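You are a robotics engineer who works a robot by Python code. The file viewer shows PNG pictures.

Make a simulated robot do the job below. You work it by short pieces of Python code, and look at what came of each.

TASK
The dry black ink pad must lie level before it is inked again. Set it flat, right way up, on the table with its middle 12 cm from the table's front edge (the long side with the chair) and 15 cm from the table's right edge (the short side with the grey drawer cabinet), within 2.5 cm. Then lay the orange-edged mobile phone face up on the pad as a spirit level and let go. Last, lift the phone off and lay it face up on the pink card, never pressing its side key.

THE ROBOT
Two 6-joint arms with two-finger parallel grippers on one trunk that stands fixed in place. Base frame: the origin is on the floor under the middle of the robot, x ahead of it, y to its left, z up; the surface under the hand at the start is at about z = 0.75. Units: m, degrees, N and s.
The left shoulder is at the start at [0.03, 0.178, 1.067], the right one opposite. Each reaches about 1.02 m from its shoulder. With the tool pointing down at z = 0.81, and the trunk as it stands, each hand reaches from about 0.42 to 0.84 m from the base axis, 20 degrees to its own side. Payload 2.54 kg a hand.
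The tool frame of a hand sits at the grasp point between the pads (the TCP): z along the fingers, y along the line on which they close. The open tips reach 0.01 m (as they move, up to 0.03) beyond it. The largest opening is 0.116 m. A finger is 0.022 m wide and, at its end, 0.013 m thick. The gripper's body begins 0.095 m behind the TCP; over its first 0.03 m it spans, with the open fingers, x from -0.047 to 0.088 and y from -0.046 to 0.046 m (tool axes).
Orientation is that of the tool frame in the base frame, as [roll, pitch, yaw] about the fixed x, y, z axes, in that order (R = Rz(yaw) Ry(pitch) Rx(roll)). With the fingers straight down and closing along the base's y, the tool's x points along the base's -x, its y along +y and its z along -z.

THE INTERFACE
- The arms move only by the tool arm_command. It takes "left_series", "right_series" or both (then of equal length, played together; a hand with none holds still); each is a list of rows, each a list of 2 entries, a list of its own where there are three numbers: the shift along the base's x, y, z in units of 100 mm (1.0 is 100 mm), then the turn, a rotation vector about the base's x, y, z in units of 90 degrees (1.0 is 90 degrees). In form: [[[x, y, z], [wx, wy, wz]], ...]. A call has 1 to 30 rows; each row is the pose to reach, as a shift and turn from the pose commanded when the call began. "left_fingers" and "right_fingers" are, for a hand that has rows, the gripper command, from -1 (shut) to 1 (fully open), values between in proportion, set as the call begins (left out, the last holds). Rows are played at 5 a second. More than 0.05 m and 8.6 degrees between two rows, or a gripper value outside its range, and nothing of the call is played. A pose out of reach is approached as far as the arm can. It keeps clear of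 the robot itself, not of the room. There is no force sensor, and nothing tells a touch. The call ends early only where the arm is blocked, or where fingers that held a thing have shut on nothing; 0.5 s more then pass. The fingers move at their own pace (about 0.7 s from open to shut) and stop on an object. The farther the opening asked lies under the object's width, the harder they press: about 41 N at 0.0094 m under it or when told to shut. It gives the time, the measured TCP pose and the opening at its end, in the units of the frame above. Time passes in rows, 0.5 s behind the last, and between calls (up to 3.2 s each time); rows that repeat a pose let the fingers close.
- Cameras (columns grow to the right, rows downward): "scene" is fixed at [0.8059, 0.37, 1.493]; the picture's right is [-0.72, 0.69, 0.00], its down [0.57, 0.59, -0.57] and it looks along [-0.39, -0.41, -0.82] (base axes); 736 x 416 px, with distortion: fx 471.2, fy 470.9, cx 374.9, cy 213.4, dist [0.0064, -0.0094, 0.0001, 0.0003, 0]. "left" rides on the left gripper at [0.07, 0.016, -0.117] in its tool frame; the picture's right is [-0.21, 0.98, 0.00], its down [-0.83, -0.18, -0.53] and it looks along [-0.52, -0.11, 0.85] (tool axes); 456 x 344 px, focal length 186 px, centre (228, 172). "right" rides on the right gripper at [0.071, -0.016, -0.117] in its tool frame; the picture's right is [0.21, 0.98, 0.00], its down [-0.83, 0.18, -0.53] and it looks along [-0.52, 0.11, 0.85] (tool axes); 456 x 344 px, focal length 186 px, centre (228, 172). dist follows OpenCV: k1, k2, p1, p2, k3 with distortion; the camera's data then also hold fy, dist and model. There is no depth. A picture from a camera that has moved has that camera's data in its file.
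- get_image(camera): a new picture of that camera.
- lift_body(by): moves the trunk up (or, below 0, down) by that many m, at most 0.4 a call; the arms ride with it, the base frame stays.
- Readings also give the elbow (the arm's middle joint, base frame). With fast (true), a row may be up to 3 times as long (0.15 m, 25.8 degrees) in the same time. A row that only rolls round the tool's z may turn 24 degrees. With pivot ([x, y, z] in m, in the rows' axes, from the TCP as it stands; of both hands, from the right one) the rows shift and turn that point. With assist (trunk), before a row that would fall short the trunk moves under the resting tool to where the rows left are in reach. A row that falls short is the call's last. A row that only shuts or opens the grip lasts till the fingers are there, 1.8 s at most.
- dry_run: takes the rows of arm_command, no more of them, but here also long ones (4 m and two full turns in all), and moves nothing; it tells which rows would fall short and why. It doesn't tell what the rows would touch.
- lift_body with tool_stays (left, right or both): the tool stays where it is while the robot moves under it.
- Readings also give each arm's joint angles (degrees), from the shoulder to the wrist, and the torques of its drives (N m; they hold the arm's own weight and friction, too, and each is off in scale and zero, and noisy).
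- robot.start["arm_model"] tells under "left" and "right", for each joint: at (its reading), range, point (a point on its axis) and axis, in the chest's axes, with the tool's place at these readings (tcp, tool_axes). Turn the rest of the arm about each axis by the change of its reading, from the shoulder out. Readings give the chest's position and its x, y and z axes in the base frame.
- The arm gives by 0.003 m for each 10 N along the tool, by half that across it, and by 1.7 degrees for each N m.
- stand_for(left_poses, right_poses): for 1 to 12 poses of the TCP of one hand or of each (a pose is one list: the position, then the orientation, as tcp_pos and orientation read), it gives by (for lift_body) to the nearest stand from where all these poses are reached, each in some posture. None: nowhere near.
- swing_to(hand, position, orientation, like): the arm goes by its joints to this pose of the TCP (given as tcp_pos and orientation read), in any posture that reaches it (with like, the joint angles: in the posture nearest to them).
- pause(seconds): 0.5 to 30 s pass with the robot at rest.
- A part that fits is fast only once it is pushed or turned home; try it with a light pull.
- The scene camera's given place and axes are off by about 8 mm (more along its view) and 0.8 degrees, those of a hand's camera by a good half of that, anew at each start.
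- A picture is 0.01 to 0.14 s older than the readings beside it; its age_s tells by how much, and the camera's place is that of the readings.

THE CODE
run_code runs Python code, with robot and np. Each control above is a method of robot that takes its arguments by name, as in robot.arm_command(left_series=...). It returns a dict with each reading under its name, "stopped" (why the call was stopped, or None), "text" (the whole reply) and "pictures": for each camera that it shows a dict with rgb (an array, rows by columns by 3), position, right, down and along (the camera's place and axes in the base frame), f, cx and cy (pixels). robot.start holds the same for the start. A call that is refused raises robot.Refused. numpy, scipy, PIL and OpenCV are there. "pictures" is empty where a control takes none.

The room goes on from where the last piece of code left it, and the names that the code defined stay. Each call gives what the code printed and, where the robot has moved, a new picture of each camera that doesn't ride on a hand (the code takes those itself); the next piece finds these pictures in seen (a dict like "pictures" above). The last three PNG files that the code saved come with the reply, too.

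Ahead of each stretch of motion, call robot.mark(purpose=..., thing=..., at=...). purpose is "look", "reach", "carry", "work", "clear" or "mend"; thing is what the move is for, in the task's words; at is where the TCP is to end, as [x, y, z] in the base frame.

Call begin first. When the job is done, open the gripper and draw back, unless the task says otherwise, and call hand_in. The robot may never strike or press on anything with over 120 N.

Request:
begin()

```text
The code runs in /workdir/runs/start0.
time_s: 0.0
left_tcp_pos: [0.4231, 0.2, 1.0053]
left_orientation: [179.9, -0.1, 180.0]
left_opening: 0.116
left_joint angles: [3.2, 1.8, 0.0, 120.8, 0.0, 89.9, -3.2]
left_joint torques: [0.02, -11.37, -0.03, -10.82, 0.09, 0.13, 0.05]
left_elbow: [0.0429, 0.1789, 1.4221]
right_tcp_pos: [0.4662, -0.198, 1.0208]
right_orientation: [-179.9, -0.1, 180.0]
right_opening: 0.1161
right_joint angles: [2.7, 7.1, 0.0, 117.2, 0.0, 89.9, -2.7]
right_joint torques: [-0.23, -13.58, 0.44, -10.32, -0.03, 0.02, 0.13]
right_elbow: [0.0751, -0.1813, 1.4184]
trunk travel left (down, up): [-0.114, 0.426]
chest position: [0.0025, -0.0008, 1.0649]
chest axes: [[1.0, 0.0002, -0.0021], [-0.0002, 1.0, 0.0], [0.0021, 0.0, 1.0]]
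at 0 s; pictures: scene
```

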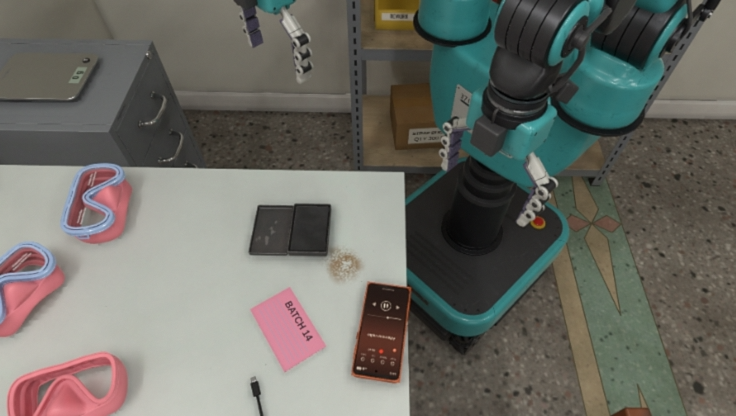

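```python
from PIL import Image
import cv2
print(robot.start.keys())
print(robot.start['text'])
P={}
for c in ['scene','left','right']:
    r=robot.get_image(camera=c)
    p=r['pictures'][c]; P[c]=p
    print(c,{k:v for k,v in p.items() if k!='rgb'})
    im=Image.fromarray(p['rgb']); im=im.resize((im.width*2,im.height*2),Image.LANCZOS); im.save(f'{c}0.png')
print(robot.start['arm_model'])
```

```text
dict_keys(['stopped', 'text', 'time_s', 'left_tcp_pos', 'left_orientation', 'left_opening', 'left_joint angles', 'left_joint torques', 'left_elbow', 'right_tcp_pos', 'right_orientation', 'right_opening', 'right_joint angles', 'right_joint torques', 'right_elbow', 'trunk travel left (down, up)', 'chest position', 'chest axes', 'pictures', 'arm_model'])
time_s: 0.0
left_tcp_pos: [0.4231, 0.2, 1.0053]
left_orientation: [179.9, -0.1, 180.0]
left_opening: 0.116
left_joint angles: [3.2, 1.8, 0.0, 120.8, 0.0, 89.9, -3.2]
left_joint torques: [0.02, -11.37, -0.03, -10.82, 0.09, 0.13, 0.05]
left_elbow: [0.0429, 0.1789, 1.4221]
right_tcp_pos: [0.4662, -0.198, 1.0208]
right_orientation: [-179.9, -0.1, 180.0]
right_opening: 0.1161
right_joint angles: [2.7, 7.1, 0.0, 117.2, 0.0, 89.9, -2.7]
right_joint torques: [-0.23, -13.58, 0.44, -10.32, -0.03, 0.02, 0.13]
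right_elbow: [0.0751, -0.1813, 1.4184]
trunk travel left (down, up): [-0.114, 0.426]
chest position: [0.0025, -0.0008, 1.0649]
chest axes: [[1.0, 0.0002, -0.0021], [-0.0002, 1.0, 0.0], [0.0021, 0.0, 1.0]]
scene {'position': array([0.8059, 0.37  , 1.493 ]), 'right': array([-0.7219,  0.692 ,  0.    ]), 'down': array([ 0.5689,  0.5934, -0.5694]), 'along': array([-0.394 , -0.411 , -0.8221]), 'f': 471.2, 'cx': 374.9, 'cy': 213.4, 'fy': 470.9, 'dist': array([ 0.0064, -0.0094,  0.0001,  0.0003,  0.    ]), 'model': 'radial', 'age_s': 0.089}
left {'position': array([0.3522, 0.2152, 1.1229]), 'right': array([ 2.137e-01,  9.769e-01, -7.000e-04]), 'down': array([ 0.8265, -0.1804,  0.5332]), 'along': array([ 0.5207, -0.1146, -0.846 ]), 'f': 185.6, 'cx': 228.0, 'cy': 172.0, 'age_s': 0.096}
right {'position': array([ 0.3956, -0.2132,  1.1381]), 'right': array([-0.2149,  0.9766,  0.0012]), 'down': array([0.8262, 0.1812, 0.5334]), 'along': array([ 0.5207,  0.1156, -0.8458]), 'f': 185.6, 'cx': 228.0, 'cy': 172.0, 'age_s': 0.103}
{'left': {'at': [3.16, 1.82, 0.0, 120.84, 0.0, 89.93, -3.15], 'range': [[-129.0, 129.0], [-52.0, 84.0], [0.0, 0.0], [28.0, 167.0], [-164.0, 164.0], [-115.0, 115.0], [-172.0, 172.0]], 'point': [[0.0281, 0.1781, -0.1624], [0.0277, 0.1781, 0.0014], [0.0309, 0.1783, 0.1074], [0.0382, 0.1787, 0.3548], [0.3184, 0.1942, 0.1881], [0.4182, 0.1997, 0.1883], [0.4184, 0.1997, 0.1233]], 'axis': [[-0.0021, 0.0, 1.0], [0.0, 0.0, 0.0], [0.0, 0.0, 0.0], [0.0, 0.0, 0.0], [-0.9985, -0.0552, -0.0021], [-0.0552, 0.9985, -0.0001], [-0.0033, -0.0001, 1.0]], 'slides': [False, False, False, False, False, False, False], 'tcp': [0.419, 0.1998, -0.0567], 'tool_axes': [[-1.0, -0.0002, -0.0033], [-0.0002, 1.0, 0.0001], [0.0033, 0.0001, -1.0]]}, 'right': {'at': [2.68, 7.07, 0.0, 117.2, 0.0, 89.93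, -2.69], 'range': [[-129.0, 129.0], [-52.0, 84.0], [0.0, 0.0], [28.0, 167.0], [-164.0, 164.0], [-115.0, 115.0], [-172.0, 172.0]], 'point': [[0.0281, -0.1781, -0.1624], [0.0277, -0.1781, 0.0014], [0.0405, -0.1787, 0.1067], [0.0704, -0.1802, 0.3524], [0.3607, -0.1937, 0.2038], [0.4606, -0.1984, 0.204], [0.4609, -0.1984, 0.139]], 'axis': [[0.0021, 0.0, -1.0], [0.0, 0.0, 0.0], [0.0, 0.0, 0.0], [0.0, 0.0, 0.0], [0.9989, -0.0467, 0.0021], [0.0467, 0.9989, 0.0001], [0.0033, -0.0001, -1.0]], 'slides': [False, False, False, False, False, False, False], 'tcp': [0.4615, -0.1984, -0.041], 'tool_axes': [[-1.0, -0.0002, -0.0033], [-0.0002, 1.0, -0.0001], [0.0033, -0.0001, -1.0]]}}
at 0 s; pictures: scene0.png, left0.png, right0.png
```

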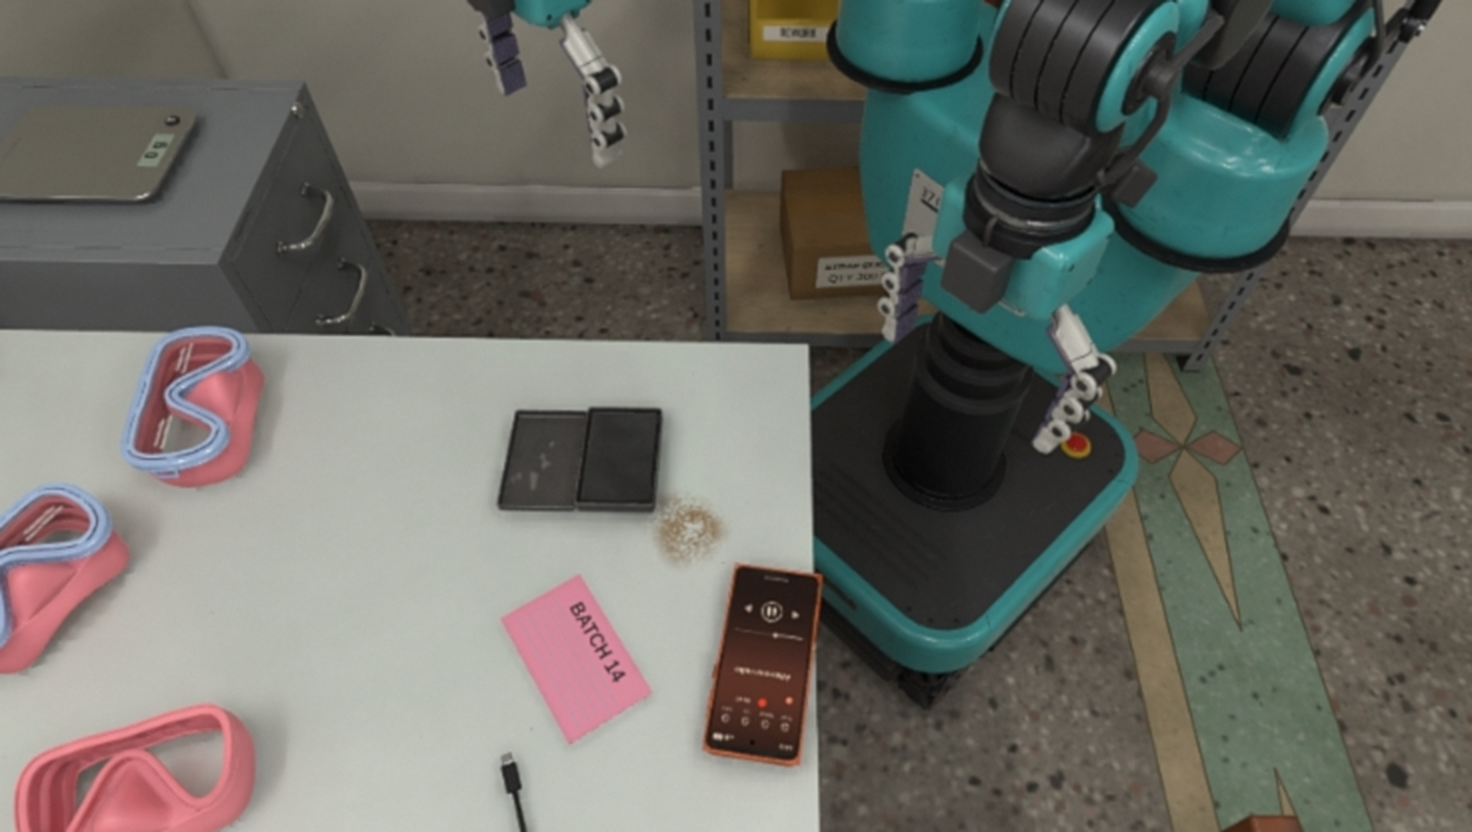

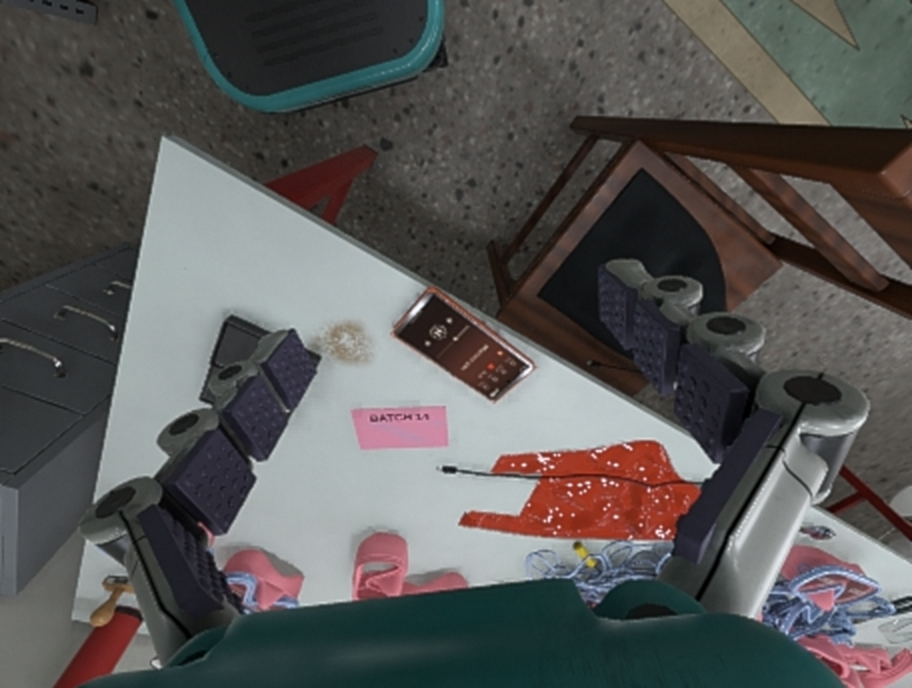

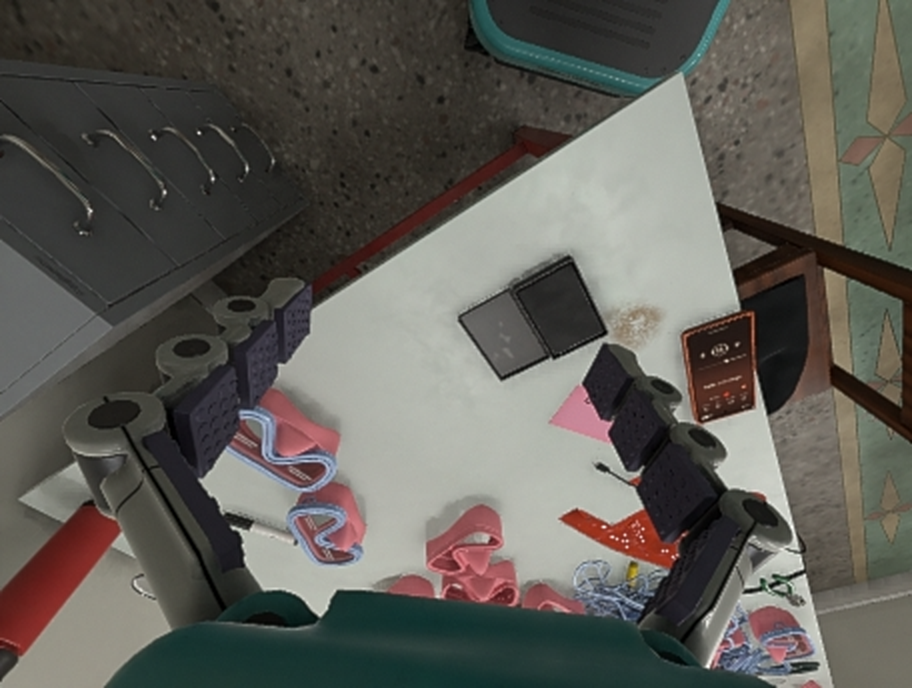

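```python
def ray(p,u,v):
    if 'dist' in p:
        K=np.array([[p['f'],0,p['cx']],[0,p.get('fy',p['f']),p['cy']],[0,0,1]])
        x,y=cv2.undistortPoints(np.array([[[u,v]]],float),K,np.array(p['dist']))[0,0]
    else:
        x,y=(u-p['cx'])/p['f'],(v-p['cy'])/p['f']
    d=np.array(p['right'])*x+np.array(p['down'])*y+np.array(p['along'])
    return np.array(p['position']),d/np.linalg.norm(d)
def onz(p,u,v,z=0.75):
    o,d=ray(p,u,v); return o+d*(z-o[2])/d[2]
def proj(p,X):
    d=np.array(X)-p['position']; x,y,z=d@p['right'],d@p['down'],d@p['along']
    x/=z;y/=z
    if 'dist' in p:
        k1,k2,p1,p2,k3=p['dist']; r2=x*x+y*y; s=1+k1*r2+k2*r2*r2
        x,y=x*s+2*p1*x*y+p2*(r2+2*x*x),y*s+p1*(r2+2*y*y)+2*p2*x*y
    return np.array([p['cx']+p['f']*x,p['cy']+p.get('fy',p['f'])*y])
def tri(obs):
    A=np.zeros((3,3));b=np.zeros(3)
    for p,u,v in obs:
        o,d=ray(p,u,v);M=np.eye(3)-np.outer(d,d);A+=M;b+=M@o
    X=np.linalg.solve(A,b)
    return X,[np.round(proj(p,X)-[u,v],1) for p,u,v in obs]
def crop(p,u0,v0,u1,v1,s,name,gamma=1.0):
    a=p['rgb'][v0:v1,u0:u1].astype(float)/255
    a=(a**gamma*255).astype(np.uint8)
    im=Image.fromarray(a); im=im.resize((im.width*s,im.height*s),Image.BICUBIC); im.save(name)
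crop(P['scene'],230,180,350,280,10,'a.png',0.6)
crop(P['right'],215,115,325,205,10,'b.png',0.6)
crop(P['scene'],330,270,440,400,8,'c.png',0.8)
```

```text
at 0 s; pictures: a.png, b.png, c.png
```

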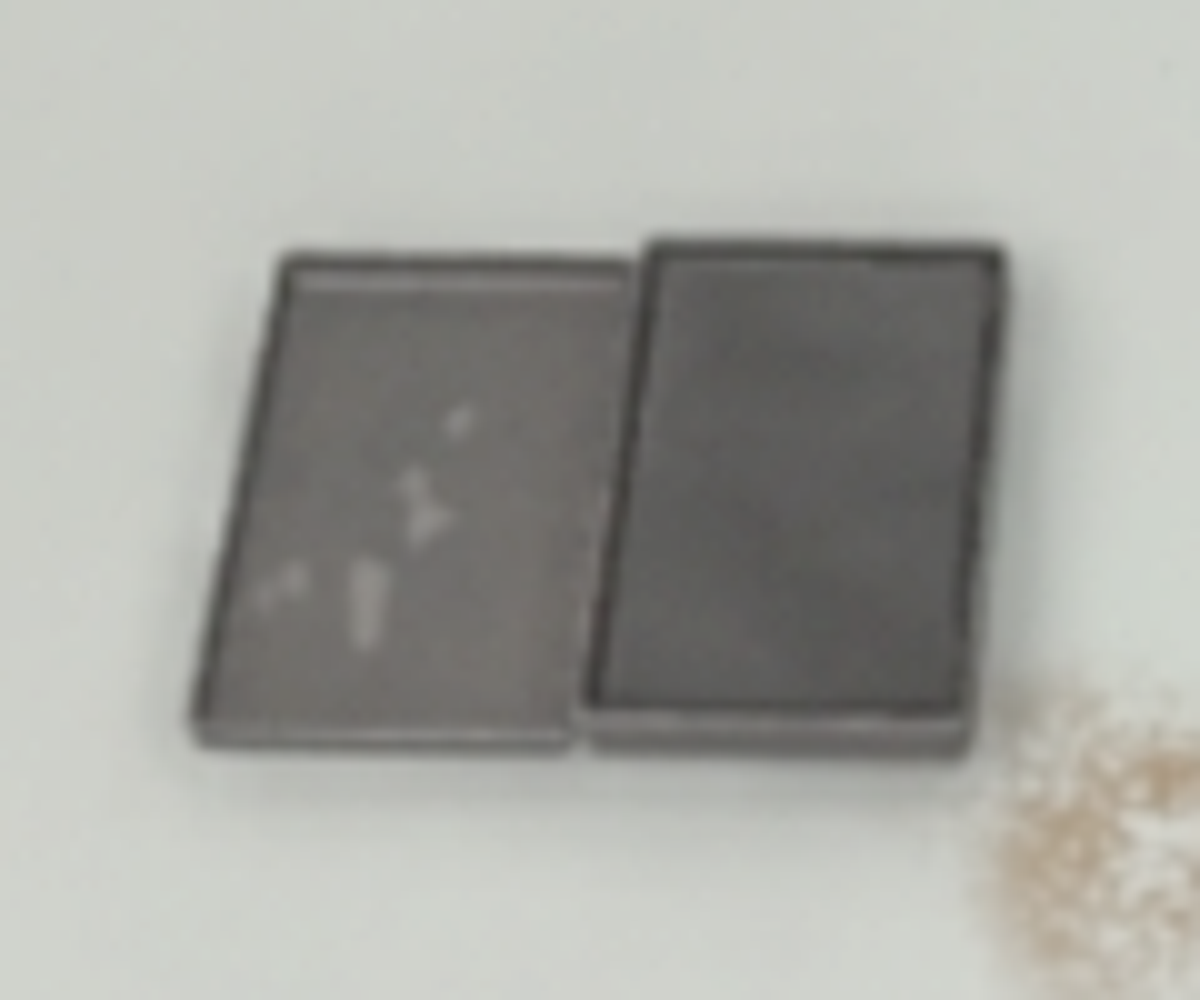

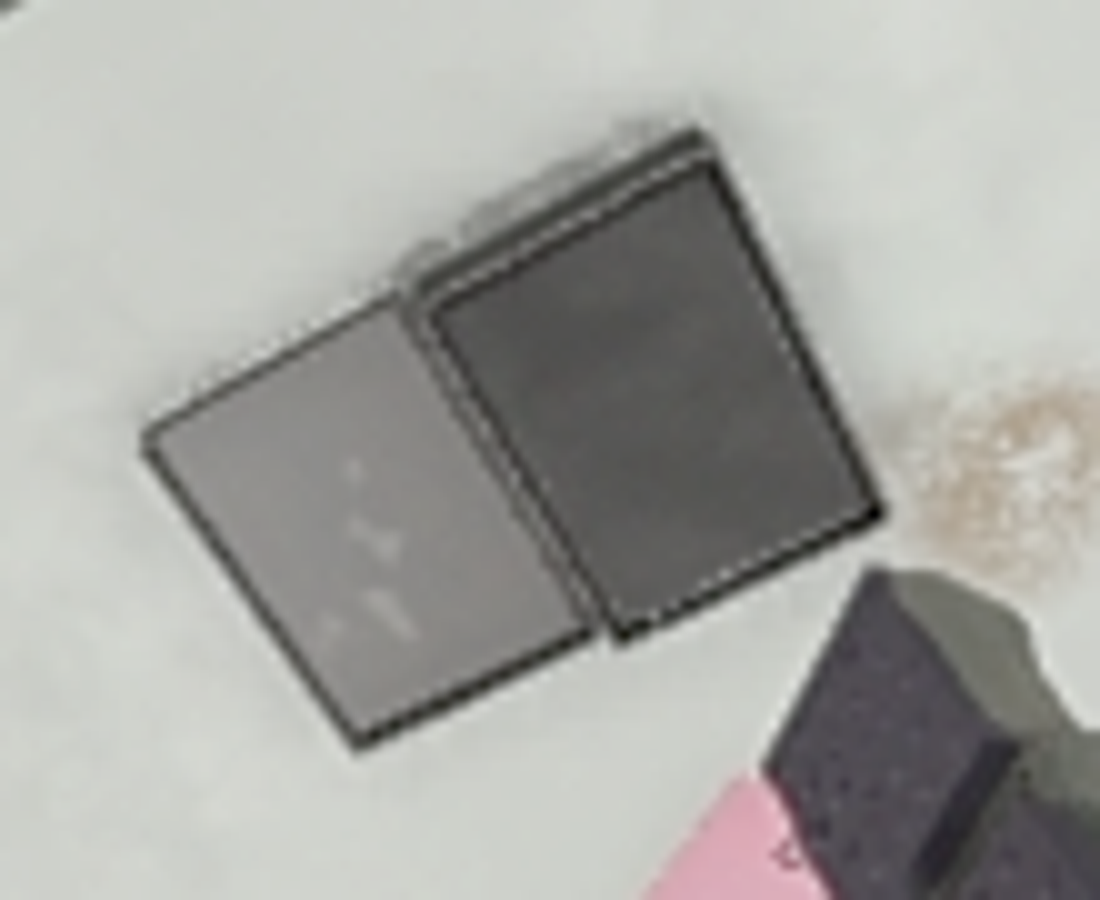

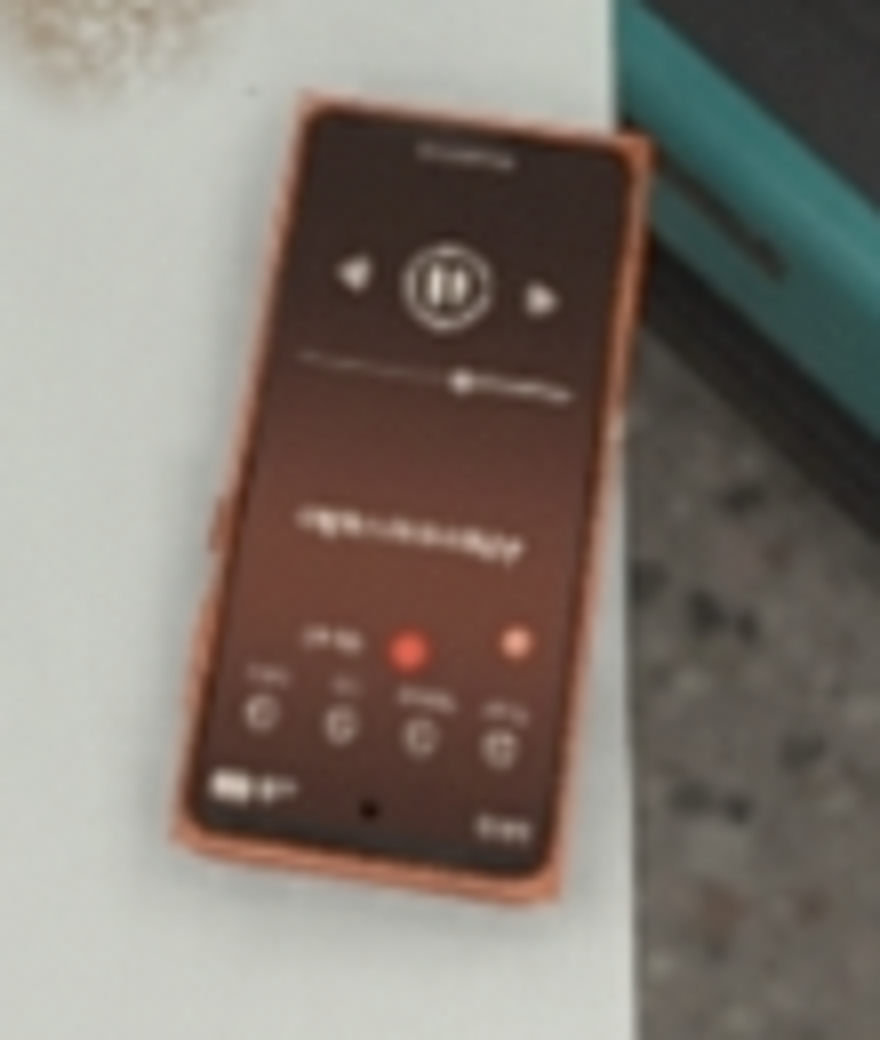

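```python
S,L,R=P['scene'],P['left'],P['right']
def c(u0,v0,s,x,y): return (u0+x/s-0.5, v0+y/s-0.5)
crop(L,185,135,285,210,10,'a.png',0.8)
crop(R,330,145,390,220,12,'b.png',0.8)
def ortho(p,x0,x1,y0,y1,z,s,name=None,gamma=1.0):
    # picture: up = +x, left = +y
    xs=np.arange(x1,x0,-1/s); ys=np.arange(y1,y0,-1/s)
    X,Y=np.meshgrid(xs,ys,indexing='ij')
    D=np.stack([X,Y,np.full_like(X,z)],-1)-p['position']
    x,y,zz=D@p['right'],D@p['down'],D@p['along']; x=x/zz;y=y/zz
    if 'dist' in p:
        k1,k2,p1,p2,k3=p['dist']; r2=x*x+y*y; ss=1+k1*r2+k2*r2*r2
        x,y=x*ss+2*p1*x*y+p2*(r2+2*x*x),y*ss+p1*(r2+2*y*y)+2*p2*x*y
    u=p['cx']+p['f']*x; v=p['cy']+p.get('fy',p['f'])*y
    im=cv2.remap(p['rgb'],u.astype(np.float32),v.astype(np.float32),cv2.INTER_CUBIC)
    im=((im/255.)**gamma*255).astype(np.uint8)
    if name: Image.fromarray(im).save(name)
    return im
ims=[ortho(p,0.2,0.7,-0.25,0.35,0.75,1000) for p in (S,L,R)]
Image.fromarray(np.hstack(ims)).save('c.png')
print('corner',tri([(S,404,172),(L,81.5,67.5),(R,340.5,36.5)]))
print('padA',tri([(S,*c(230,180,10,1005,245)),(R,*c(215,115,10,718,158))]))
print('padB',tri([(S,*c(230,180,10,972,715)),(R,*c(215,115,10,888,520))]))
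print('padC',tri([(S,*c(230,180,10,580,712)),(R,*c(215,115,10,620,648))]))
print('padD',tri([(S,*c(230,180,10,645,240)),(R,*c(215,115,10,425,312))]))
print('lidE',tri([(S,*c(230,180,10,280,253)),(R,*c(215,115,10,138,447))]))
print('lidF',tri([(S,*c(230,180,10,190,728)),(R,*c(215,115,10,355,753))]))
```

```text
corner (array([ 0.32567423, -0.03611784,  0.74922173]), [array([ 2.9, -2.7]), array([5.9, 5.9]), array([-1.3, -2.7])])
padA (array([ 0.50135316, -0.06729129,  0.76499671]), [array([ 1.5, -0.2]), array([-1.1,  0.9])])
padB (array([0.57416136, 0.00590634, 0.76435117]), [array([ 0.7, -0. ]), array([-0.5,  0.3])])
padC (array([ 0.62338511, -0.04265143,  0.7633779 ]), [array([1.3, 0.1]), array([-0.7,  0.5])])
padD (array([ 0.5492205 , -0.11636778,  0.76273777]), [array([1.8, 0.1]), array([-1.2,  1. ])])
lidE (array([ 0.59972335, -0.16917667,  0.75345573]), [array([1.4, 0.3]), array([-0.9,  0.7])])
lidF (array([ 0.67449191, -0.09399099,  0.75440267]), [array([0.9, 0.2]), array([-0.5,  0.4])])
at 0 s; pictures: a.png, b.png, c.png
```

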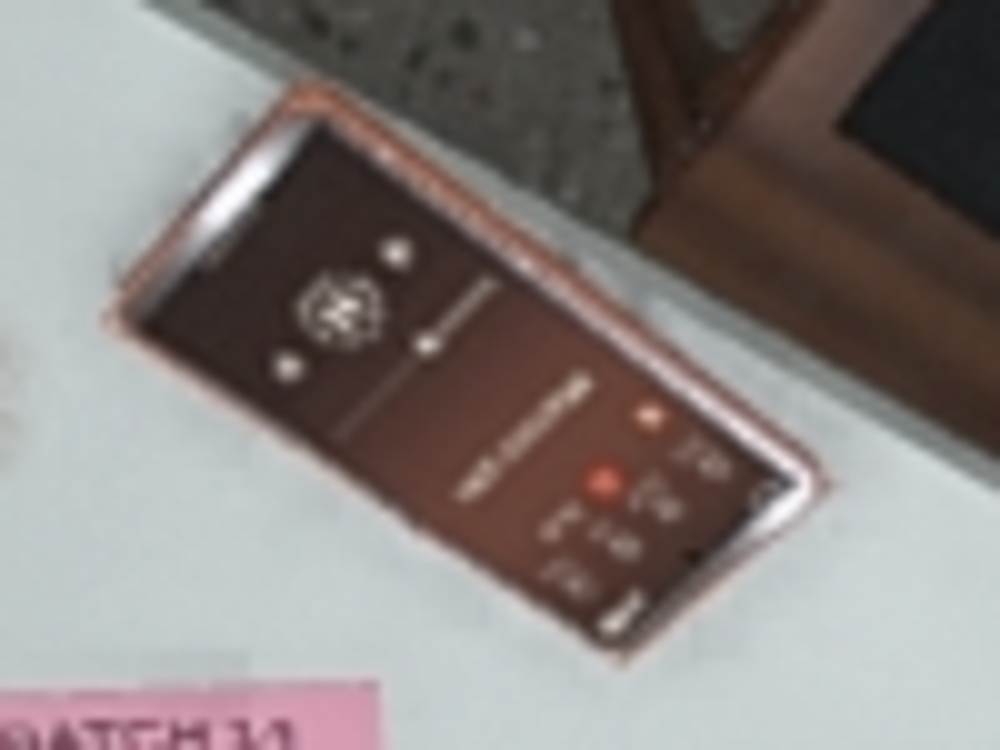

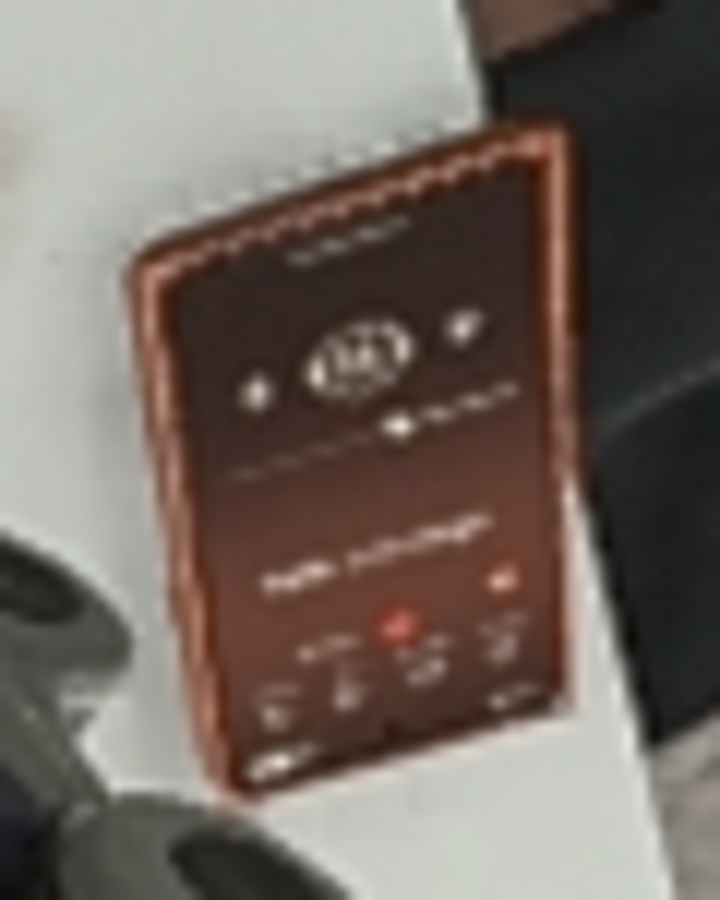

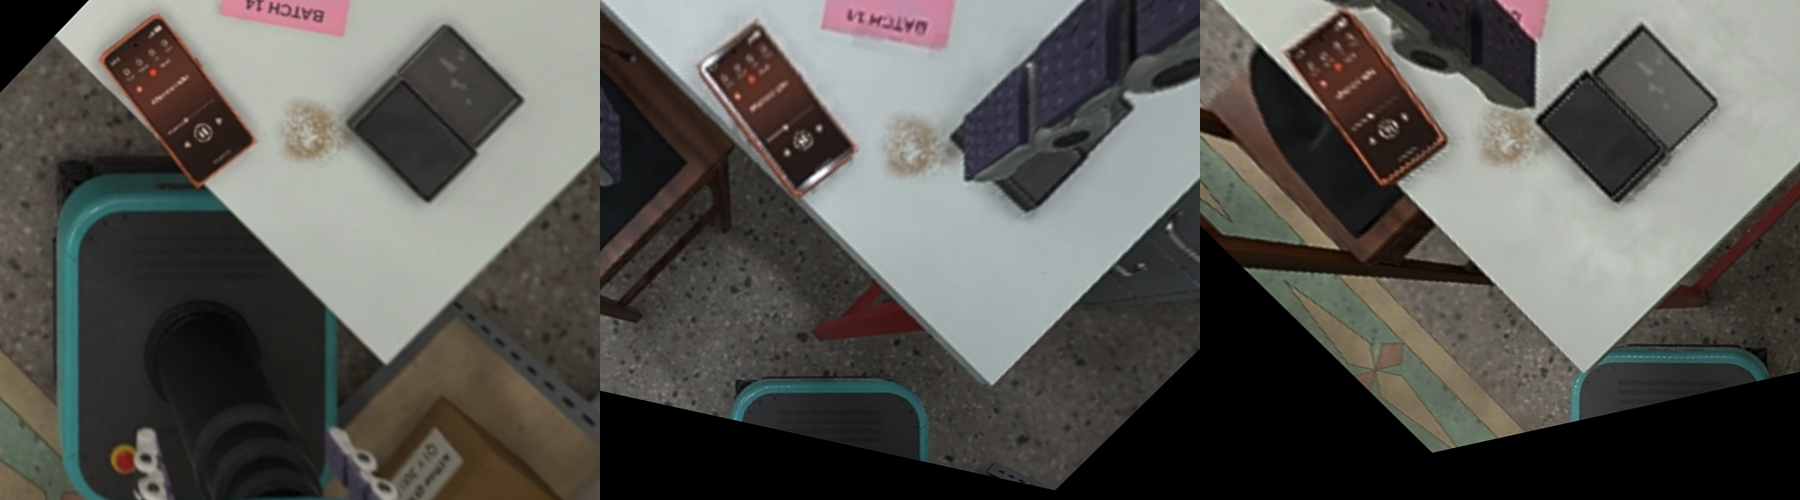

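```python
def crops(items,s,name,half=16,gamma=0.8):
    out=[]
    for p,u,v in items:
        u=int(round(u));v=int(round(v))
        a=np.pad(p['rgb'],((60,60),(60,60),(0,0)))[v-half+60:v+half+60,u-half+60:u+half+60]
        a=((a/255.)**gamma*255).astype(np.uint8)
        a=np.array(Image.fromarray(a).resize((2*half*s,2*half*s),Image.BICUBIC))
        cv2.putText(a,f'{u-half},{v-half}',(3,14),0,0.5,(255,0,0),1)
        out.append(a)
    Image.fromarray(np.hstack(out)).save(name)
crops([(S,404,172),(L,82,68),(R,341,37)],12,'a.png')
crop(S,235,275,345,416,8,'b.png')
crop(L,150,150,250,245,10,'c.png')
```

```text
at 0 s; pictures: a.png, b.png, c.png
```

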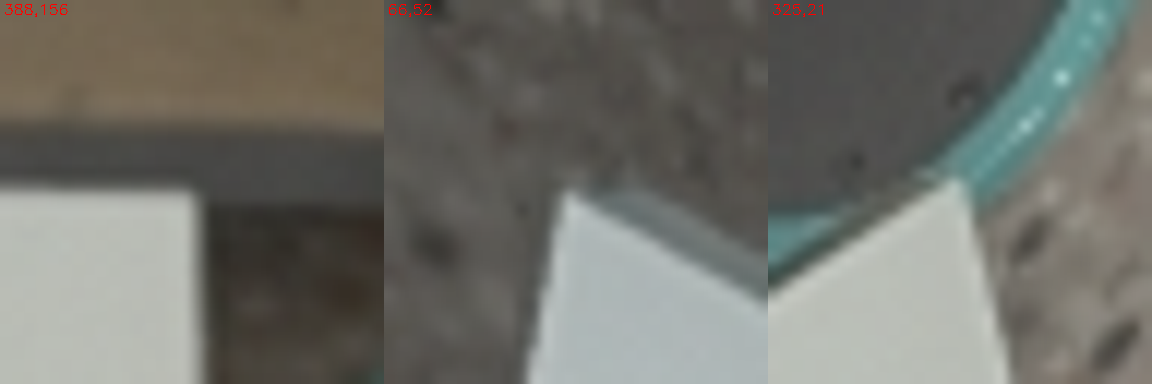

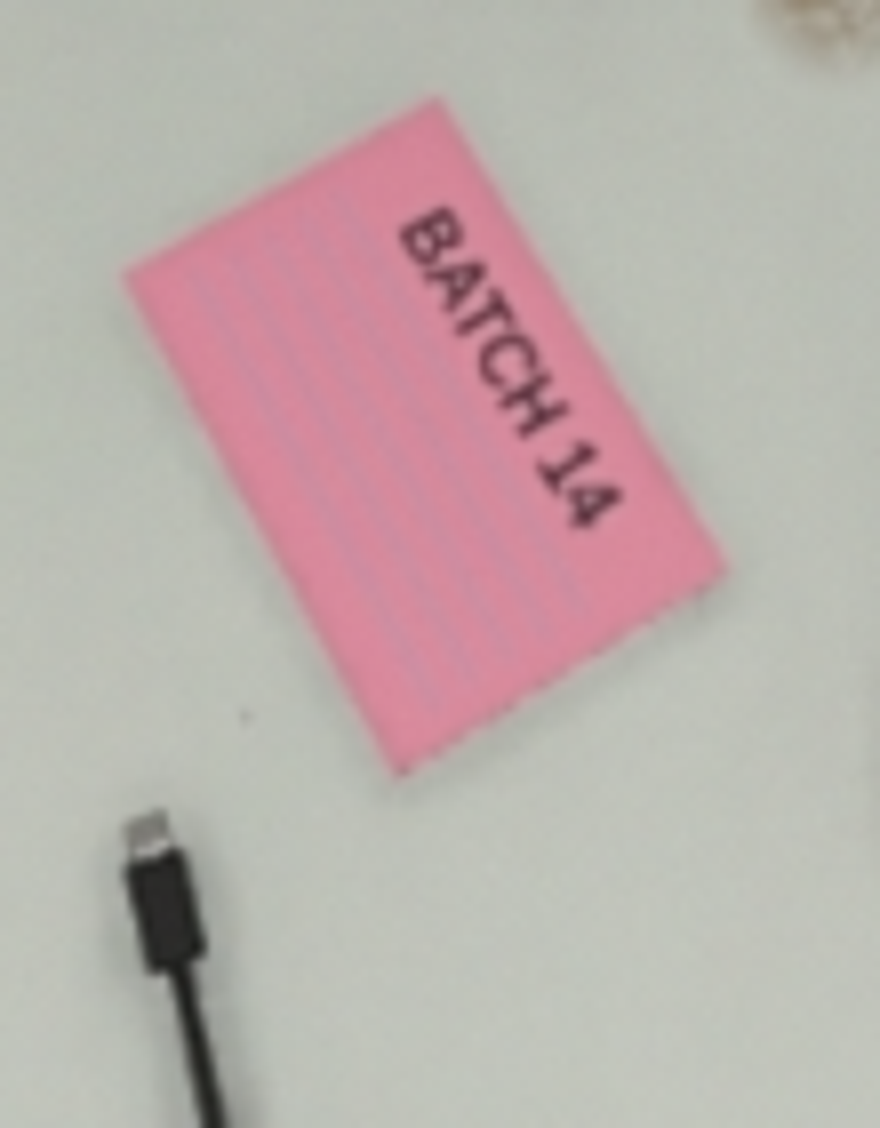

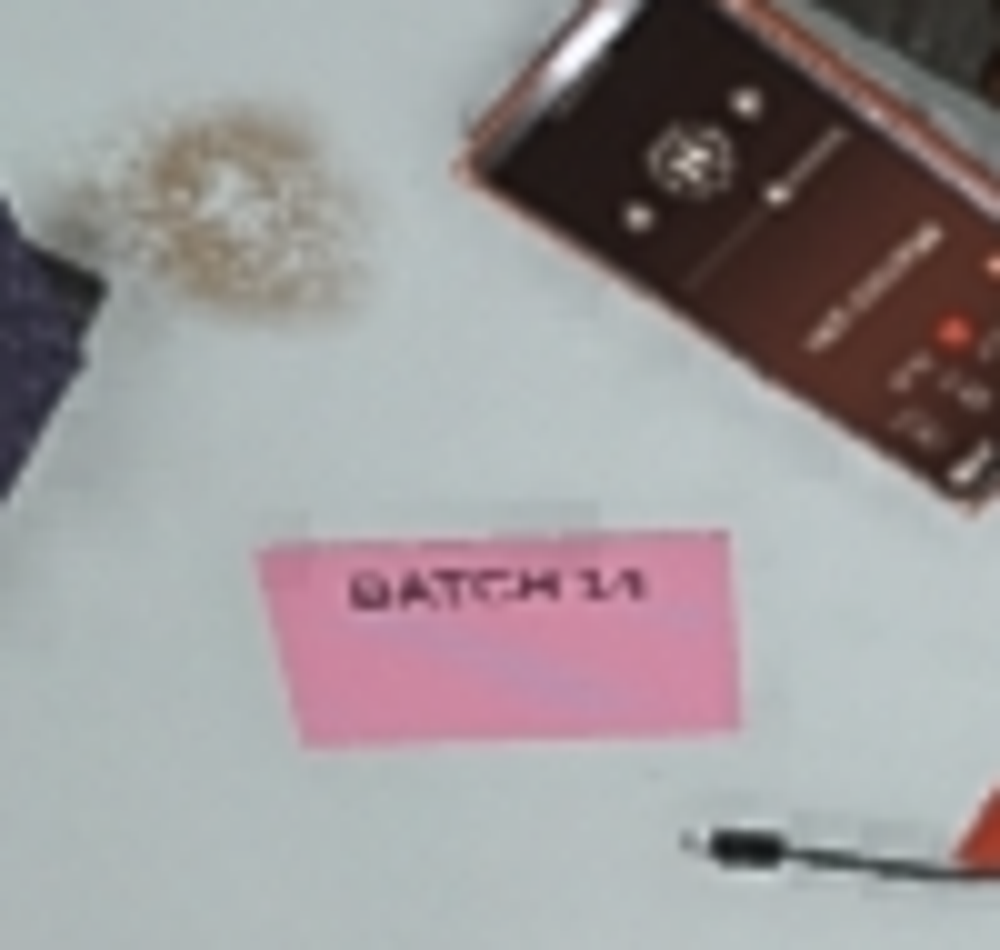

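```python
from scipy.spatial.transform import Rotation as Rot
from scipy.optimize import least_squares
def e(u0,v0,s,x,y): return (u0+x/s, v0+y/s)   # edge-based pixel coordinates
V={'S':('scene',S),'L0':('left',L),'R0':('right',R)}
O=[]
def add(view,fr,**k):
    for n,(x,y) in k.items(): O.append((view,n,np.array(e(*fr,x,y))))
add('S',(388,156,12),T=(199,191)); add('L0',(66,52,12),T=(565-384,189)); add('R0',(325,21,12),T=(960-768,176))
add('S',(235,275,8),c1=(440,93),c2=(731,570),c3=(399,780),c4=(120,275),plug=(165,910))
add('L0',(150,150,10),c1=(254,549),c2=(729,531),c3=(744,732),c4=(302,749),plug=(747,849),pB=(108,290))
add('S',(330,270,8),play=(447,288),prev=(355,274),nxt=(541,299),sl=(462,381),red=(408,651),org=(516,642))
add('L0',(185,135,10),play=(340,312),prev=(288,367),nxt=(396,252),sl=(428,344),red=(604,481),org=(650,414))
add('R0',(330,145,12),play=(359,359),prev=(256,394),nxt=(463,326),sl=(398,427),red=(398,627),org=(502,580))
add('S',(230,180,10),pA=(1007,245),pB=(972,717),pC=(580,712),pD=(645,240),lE=(280,253),lF=(190,728))
add('R0',(215,115,10),pA=(718,156),pB=(888,520),pC=(620,648),pD=(425,312),lE=(138,447),lF=(355,753))
groups={'T':'t','c1':'t','c2':'t','c3':'t','c4':'t','play':'ph','prev':'ph','nxt':'ph','sl':'ph','red':'ph','org':'ph','pA':'pad','pB':'pad','pC':'pad','pD':'pad','lE':'lid','lF':'lid'}
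CAL={c_:np.zeros(6) for c_ in ['scene','left','right']}
def fix(p,cam,cal=None):
    d=(cal or CAL)[cam]
    M=np.stack([p['right'],p['down'],p['along']],1)
    U,_,Vt=np.linalg.svd(M); M=U@Vt
    M2=M@Rot.from_rotvec(d[3:]).as_matrix()
    q=dict(p); q['position']=np.array(p['position'])+M@d[:3]; q['right'],q['down'],q['along']=M2.T
    return q
def BA(sig=0.4,verbose=True,extra=None):
    global CAL,PT,GZ
    names=sorted({n for _,n,_ in O}); gs=sorted({groups[n] for n in names if n in groups})
    x0=[np.zeros(18),np.full(len(gs),0.755)]
    for n in names:
        v,_,uv=[o for o in O if o[1]==n][0]; x0.append(onz(V[v][1],*uv,0.755))
    x0=np.concatenate(x0)
    def un(x):
        cal={c_:x[6*i:6*i+6] for i,c_ in enumerate(['scene','left','right'])}
        gz=dict(zip(gs,x[18:18+len(gs)])); pt=dict(zip(names,x[18+len(gs):].reshape(-1,3)))
        return cal,gz,pt
    def f(x):
        cal,gz,pt=un(x); r=[]
        cams={k:fix(p,c_,cal) for k,(c_,p) in V.items()}
        for v,n,uv in O: r+=list((proj(cams[v],pt[n])-uv)/sig)
        for n in names:
            if n in groups: r.append((pt[n][2]-gz[groups[n]])/0.0002)
        r+=list(cal['scene'][:3]/[0.005,0.005,0.008])+list(cal['scene'][3:]/np.radians(0.5))
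        for h in ['left','right']: r+=list(cal[h][:3]/0.003)+list(cal[h][3:]/np.radians(0.35))
        r.append((gz['t']-0.75)/0.005)
        if extra: r+=list(extra(cal,gz,pt,cams))
        return np.array(r)
    s=least_squares(f,x0,x_scale=0.01,loss='soft_l1',f_scale=2)
    CAL,GZ,PT=un(s.x); C=np.linalg.inv(s.jac.T@s.jac); _,sg,sp=un(np.sqrt(np.diag(C)))
    if verbose:
        for k,d in CAL.items(): print(k,np.round(d[:3]*1000,1),np.round(np.degrees(d[3:]),2))
        print({k:(round(v,4),round(sg[k],4)) for k,v in GZ.items()})
        for n in names: print(n,np.round(PT[n],4),np.round(sp[n]*1000,1))
        res=s.fun[:2*len(O)].reshape(-1,2)*sig
        print('rms',np.sqrt((res**2).mean()),[(o[0],o[1],np.round(r_,1)) for o,r_ in zip(O,res) if np.abs(r_).max()>0.8])
BA()
crop(R,265,145,335,250,10,'a.png')
```

```text
scene [ 0.2 -0.9 -1.7] [ 0.36  0.58 -0.32]
left [1.6 2.  3.4] [-0.02  0.27  0.1 ]
right [-0.  -3.  -2.3] [ 0.39  0.15 -0.3 ]
{'lid': (np.float64(0.7552), np.float64(0.0035)), 'pad': (np.float64(0.7641), np.float64(0.0034)), 'ph': (np.float64(0.759), np.float64(0.0034)), 't': (np.float64(0.7522), np.float64(0.0035))}
T [ 0.3207 -0.0346  0.7521] [2.8 2.7 3.5]
c1 [0.653  0.011  0.7522] [3.3 2.8 3.5]
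c2 [0.6755 0.1346 0.7522] [3.4 2.9 3.5]
c3 [0.7493 0.1218 0.7522] [3.7 3.  3.5]
c4 [ 0.7274 -0.0022  0.7522] [3.6 3.  3.5]
lE [ 0.5909 -0.1672  0.7552] [3.2 3.  3.6]
lF [ 0.6653 -0.0919  0.7552] [3.4 2.9 3.5]
nxt [0.5475 0.1684 0.759 ] [2.9 2.8 3.4]
org [0.6029 0.2163 0.759 ] [3.1 3.  3.4]
pA [ 0.492  -0.0662  0.7642] [2.8 2.7 3.4]
pB [0.5649 0.0085 0.7641] [3.  2.7 3.4]
pC [ 0.6145 -0.041   0.7641] [3.2 2.7 3.4]
pD [ 0.5405 -0.115   0.7641] [3.  2.8 3.4]
play [0.5597 0.1529 0.759 ] [2.9 2.8 3.4]
plug [0.7963 0.1115 0.7542] [4.  3.1 3.9]
prev [0.5716 0.1374 0.759 ] [2.9 2.8 3.4]
red [0.6197 0.2027 0.7589] [3.2 3.  3.4]
sl [0.5723 0.1701 0.759 ] [3.  2.8 3.4]
rms 0.2808862132952883 [('L0', 'pB', array([-1.2,  1.5])), ('R0', 'pB', array([ 0.8, -0.4]))]
at 0 s; pictures: a.png
```

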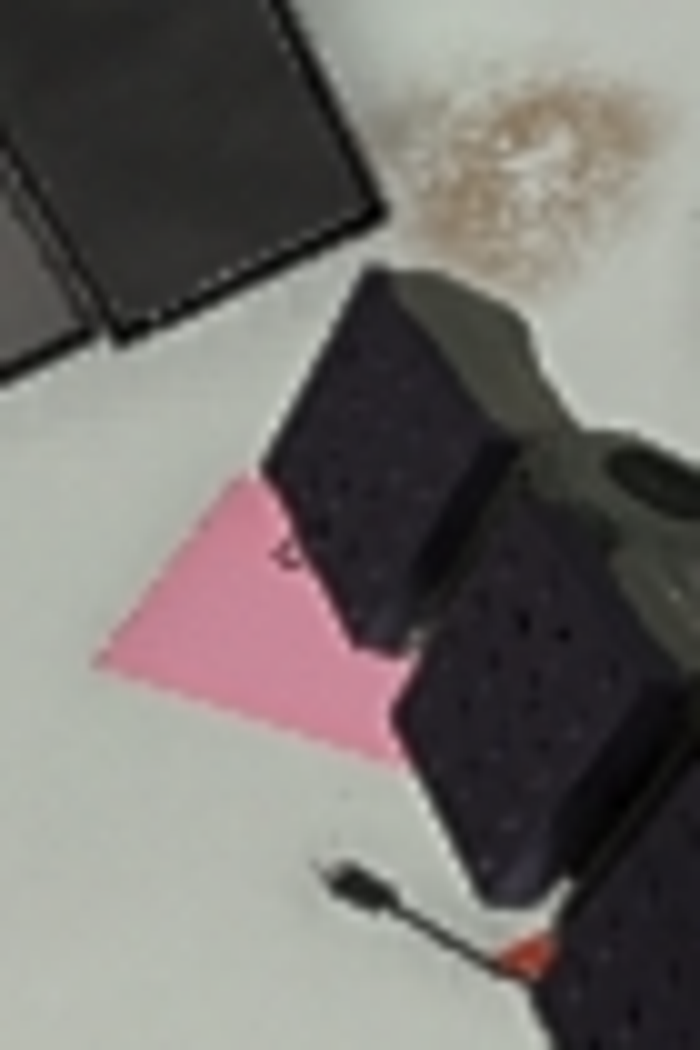

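```python
O[:]=[o for o in O if not(o[0]=='L0' and o[1]=='pB')]
add('R0',(265,145,10),c4=(90,664),plug=(364,886))
BA(verbose=False)
def Rm(o): return Rot.from_euler('xyz',o,degrees=True)
CMD={h:[np.array(robot.start[h+'_tcp_pos'],float),Rm(robot.start[h+'_orientation'])] for h in ['left','right']}
def down(yaw): return Rot.from_euler('z',yaw,degrees=True)*Rm([180,0,180])
def rows_from(h,poses):
    p0,R0=CMD[h]
    return [[list(map(float,(np.array(p)-p0)*10)),list(map(float,(Rr*R0.inv()).as_rotvec(degrees=True)/90))] for p,Rr in poses]
def ease(n):
    t=np.arange(1,n+1)/n; return t*t*(3-2*t)
def bez(h,ctrl,Rend,n,rot=(0,1)):
    p0,R0=CMD[h]; pts=[p0]+[np.array(q,float) for q in ctrl]
    from math import comb
    m=len(pts)-1; tt=np.linspace(0,1,400)
    cv=sum(comb(m,i)*((1-tt)**(m-i)*tt**i)[:,None]*pts[i] for i in range(m+1))
    sl=np.r_[0,np.cumsum(np.linalg.norm(np.diff(cv,axis=0),axis=1))]+tt*1e-9; sl/=sl[-1]
    rv=(Rend*R0.inv()).as_rotvec(); out=[]
    for s in ease(n):
        p=np.array([np.interp(s,sl,cv[:,k]) for k in range(3)])
        w=np.clip((s-rot[0])/(rot[1]-rot[0]),0,1)
        out.append((p,Rot.from_rotvec(rv*w)*R0))
    return out
def play(left=None,right=None,lf=None,rf=None,dry=False):
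    k={}
    if left: k['left_series']=rows_from('left',left)
    if right: k['right_series']=rows_from('right',right)
    if dry:
        r=robot.dry_run(**k); print(r['text']); return r
    if lf is not None: k['left_fingers']=lf
    if rf is not None: k['right_fingers']=rf
    r=robot.arm_command(**k)
    for h,ps in (('left',left),('right',right)):
        if ps:
            CMD[h]=[np.array(ps[-1][0]),ps[-1][1]]
            print(h,r[h+'_tcp_pos'],r[h+'_orientation'],r[h+'_opening'],'cmd',np.round(CMD[h][0],4),'\n  q',r[h+'_joint angles'],'tau',r[h+'_joint torques'])
    print('stopped',r['stopped'],'t',r['time_s'])
    return r
pc=np.mean([PT[k] for k in ['pA','pB','pC','pD']],0); print(pc,GZ)
g=pc+0.010*np.array([0.707,-0.707,0]); hov=np.array([g[0],g[1],0.82])
path=bez('right',[[g[0],g[1],0.93],hov],down(-44.7),11,rot=(0,0.95))
r=play(right=path,dry=True)
print(robot.stand_for(right_poses=[[0.56,-0.06,0.765,180,0,135],[0.505,0.0,0.765,180,0,135]],left_poses=[[0.58,0.165,0.775,180,0,-143],[0.49,0.0,0.79,180,0,-135],[0.70,0.05,0.775,180,0,-100]])['text'])
```

```text
[ 0.55360986 -0.05427217  0.76520718] {'lid': np.float64(0.7563010554031634), 'pad': np.float64(0.7652071540214381), 'ph': np.float64(0.7586522111567049), 't': np.float64(0.7504865124198328)}
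every row is in reach
by: 0.0
at 0 s; pictures: scene
```

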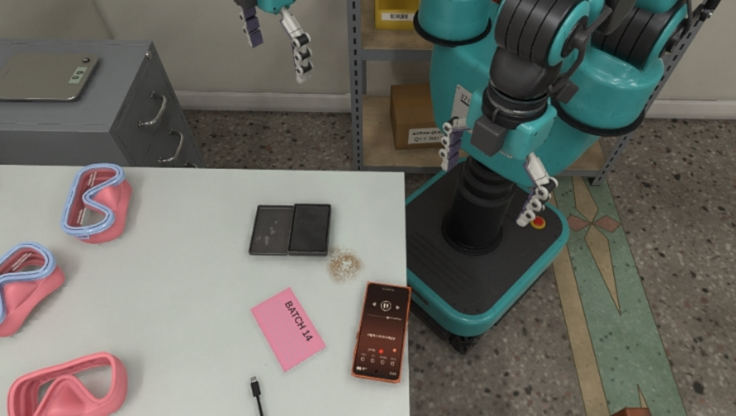

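```python
robot.mark(purpose='reach',thing='black ink pad',at=[float(g[0]),float(g[1]),0.767])
r=play(right=path)
def snap(cam,key=None):
    r=robot.get_image(camera=cam); p=r['pictures'][cam]
    if key: V[key]=(cam,p)
    return p
RD={'R1':r}
R1=snap('right','R1'); S1=snap('scene'); L1=snap('left')
crop(R1,0,0,456,344,3,'a.png',0.8)
crop(S1,200,80,400,290,5,'b.png',0.8)
crop(L1,0,0,456,344,2,'c.png',0.8)
```

```text
right [0.5602, -0.0641, 0.8216] [-179.9, 0.0, 135.6] 0.1161 cmd [ 0.5607 -0.0613  0.82  ] 
  q [-12.4, 42.5, 0.0, 142.2, -0.2, 89.8, 56.8] tau [0.73, -22.41, 0.81, -7.62, 0.06, -0.04, 0.12]
stopped None t 3.4
at 3 s; pictures: scene, a.png, b.png, c.png
```

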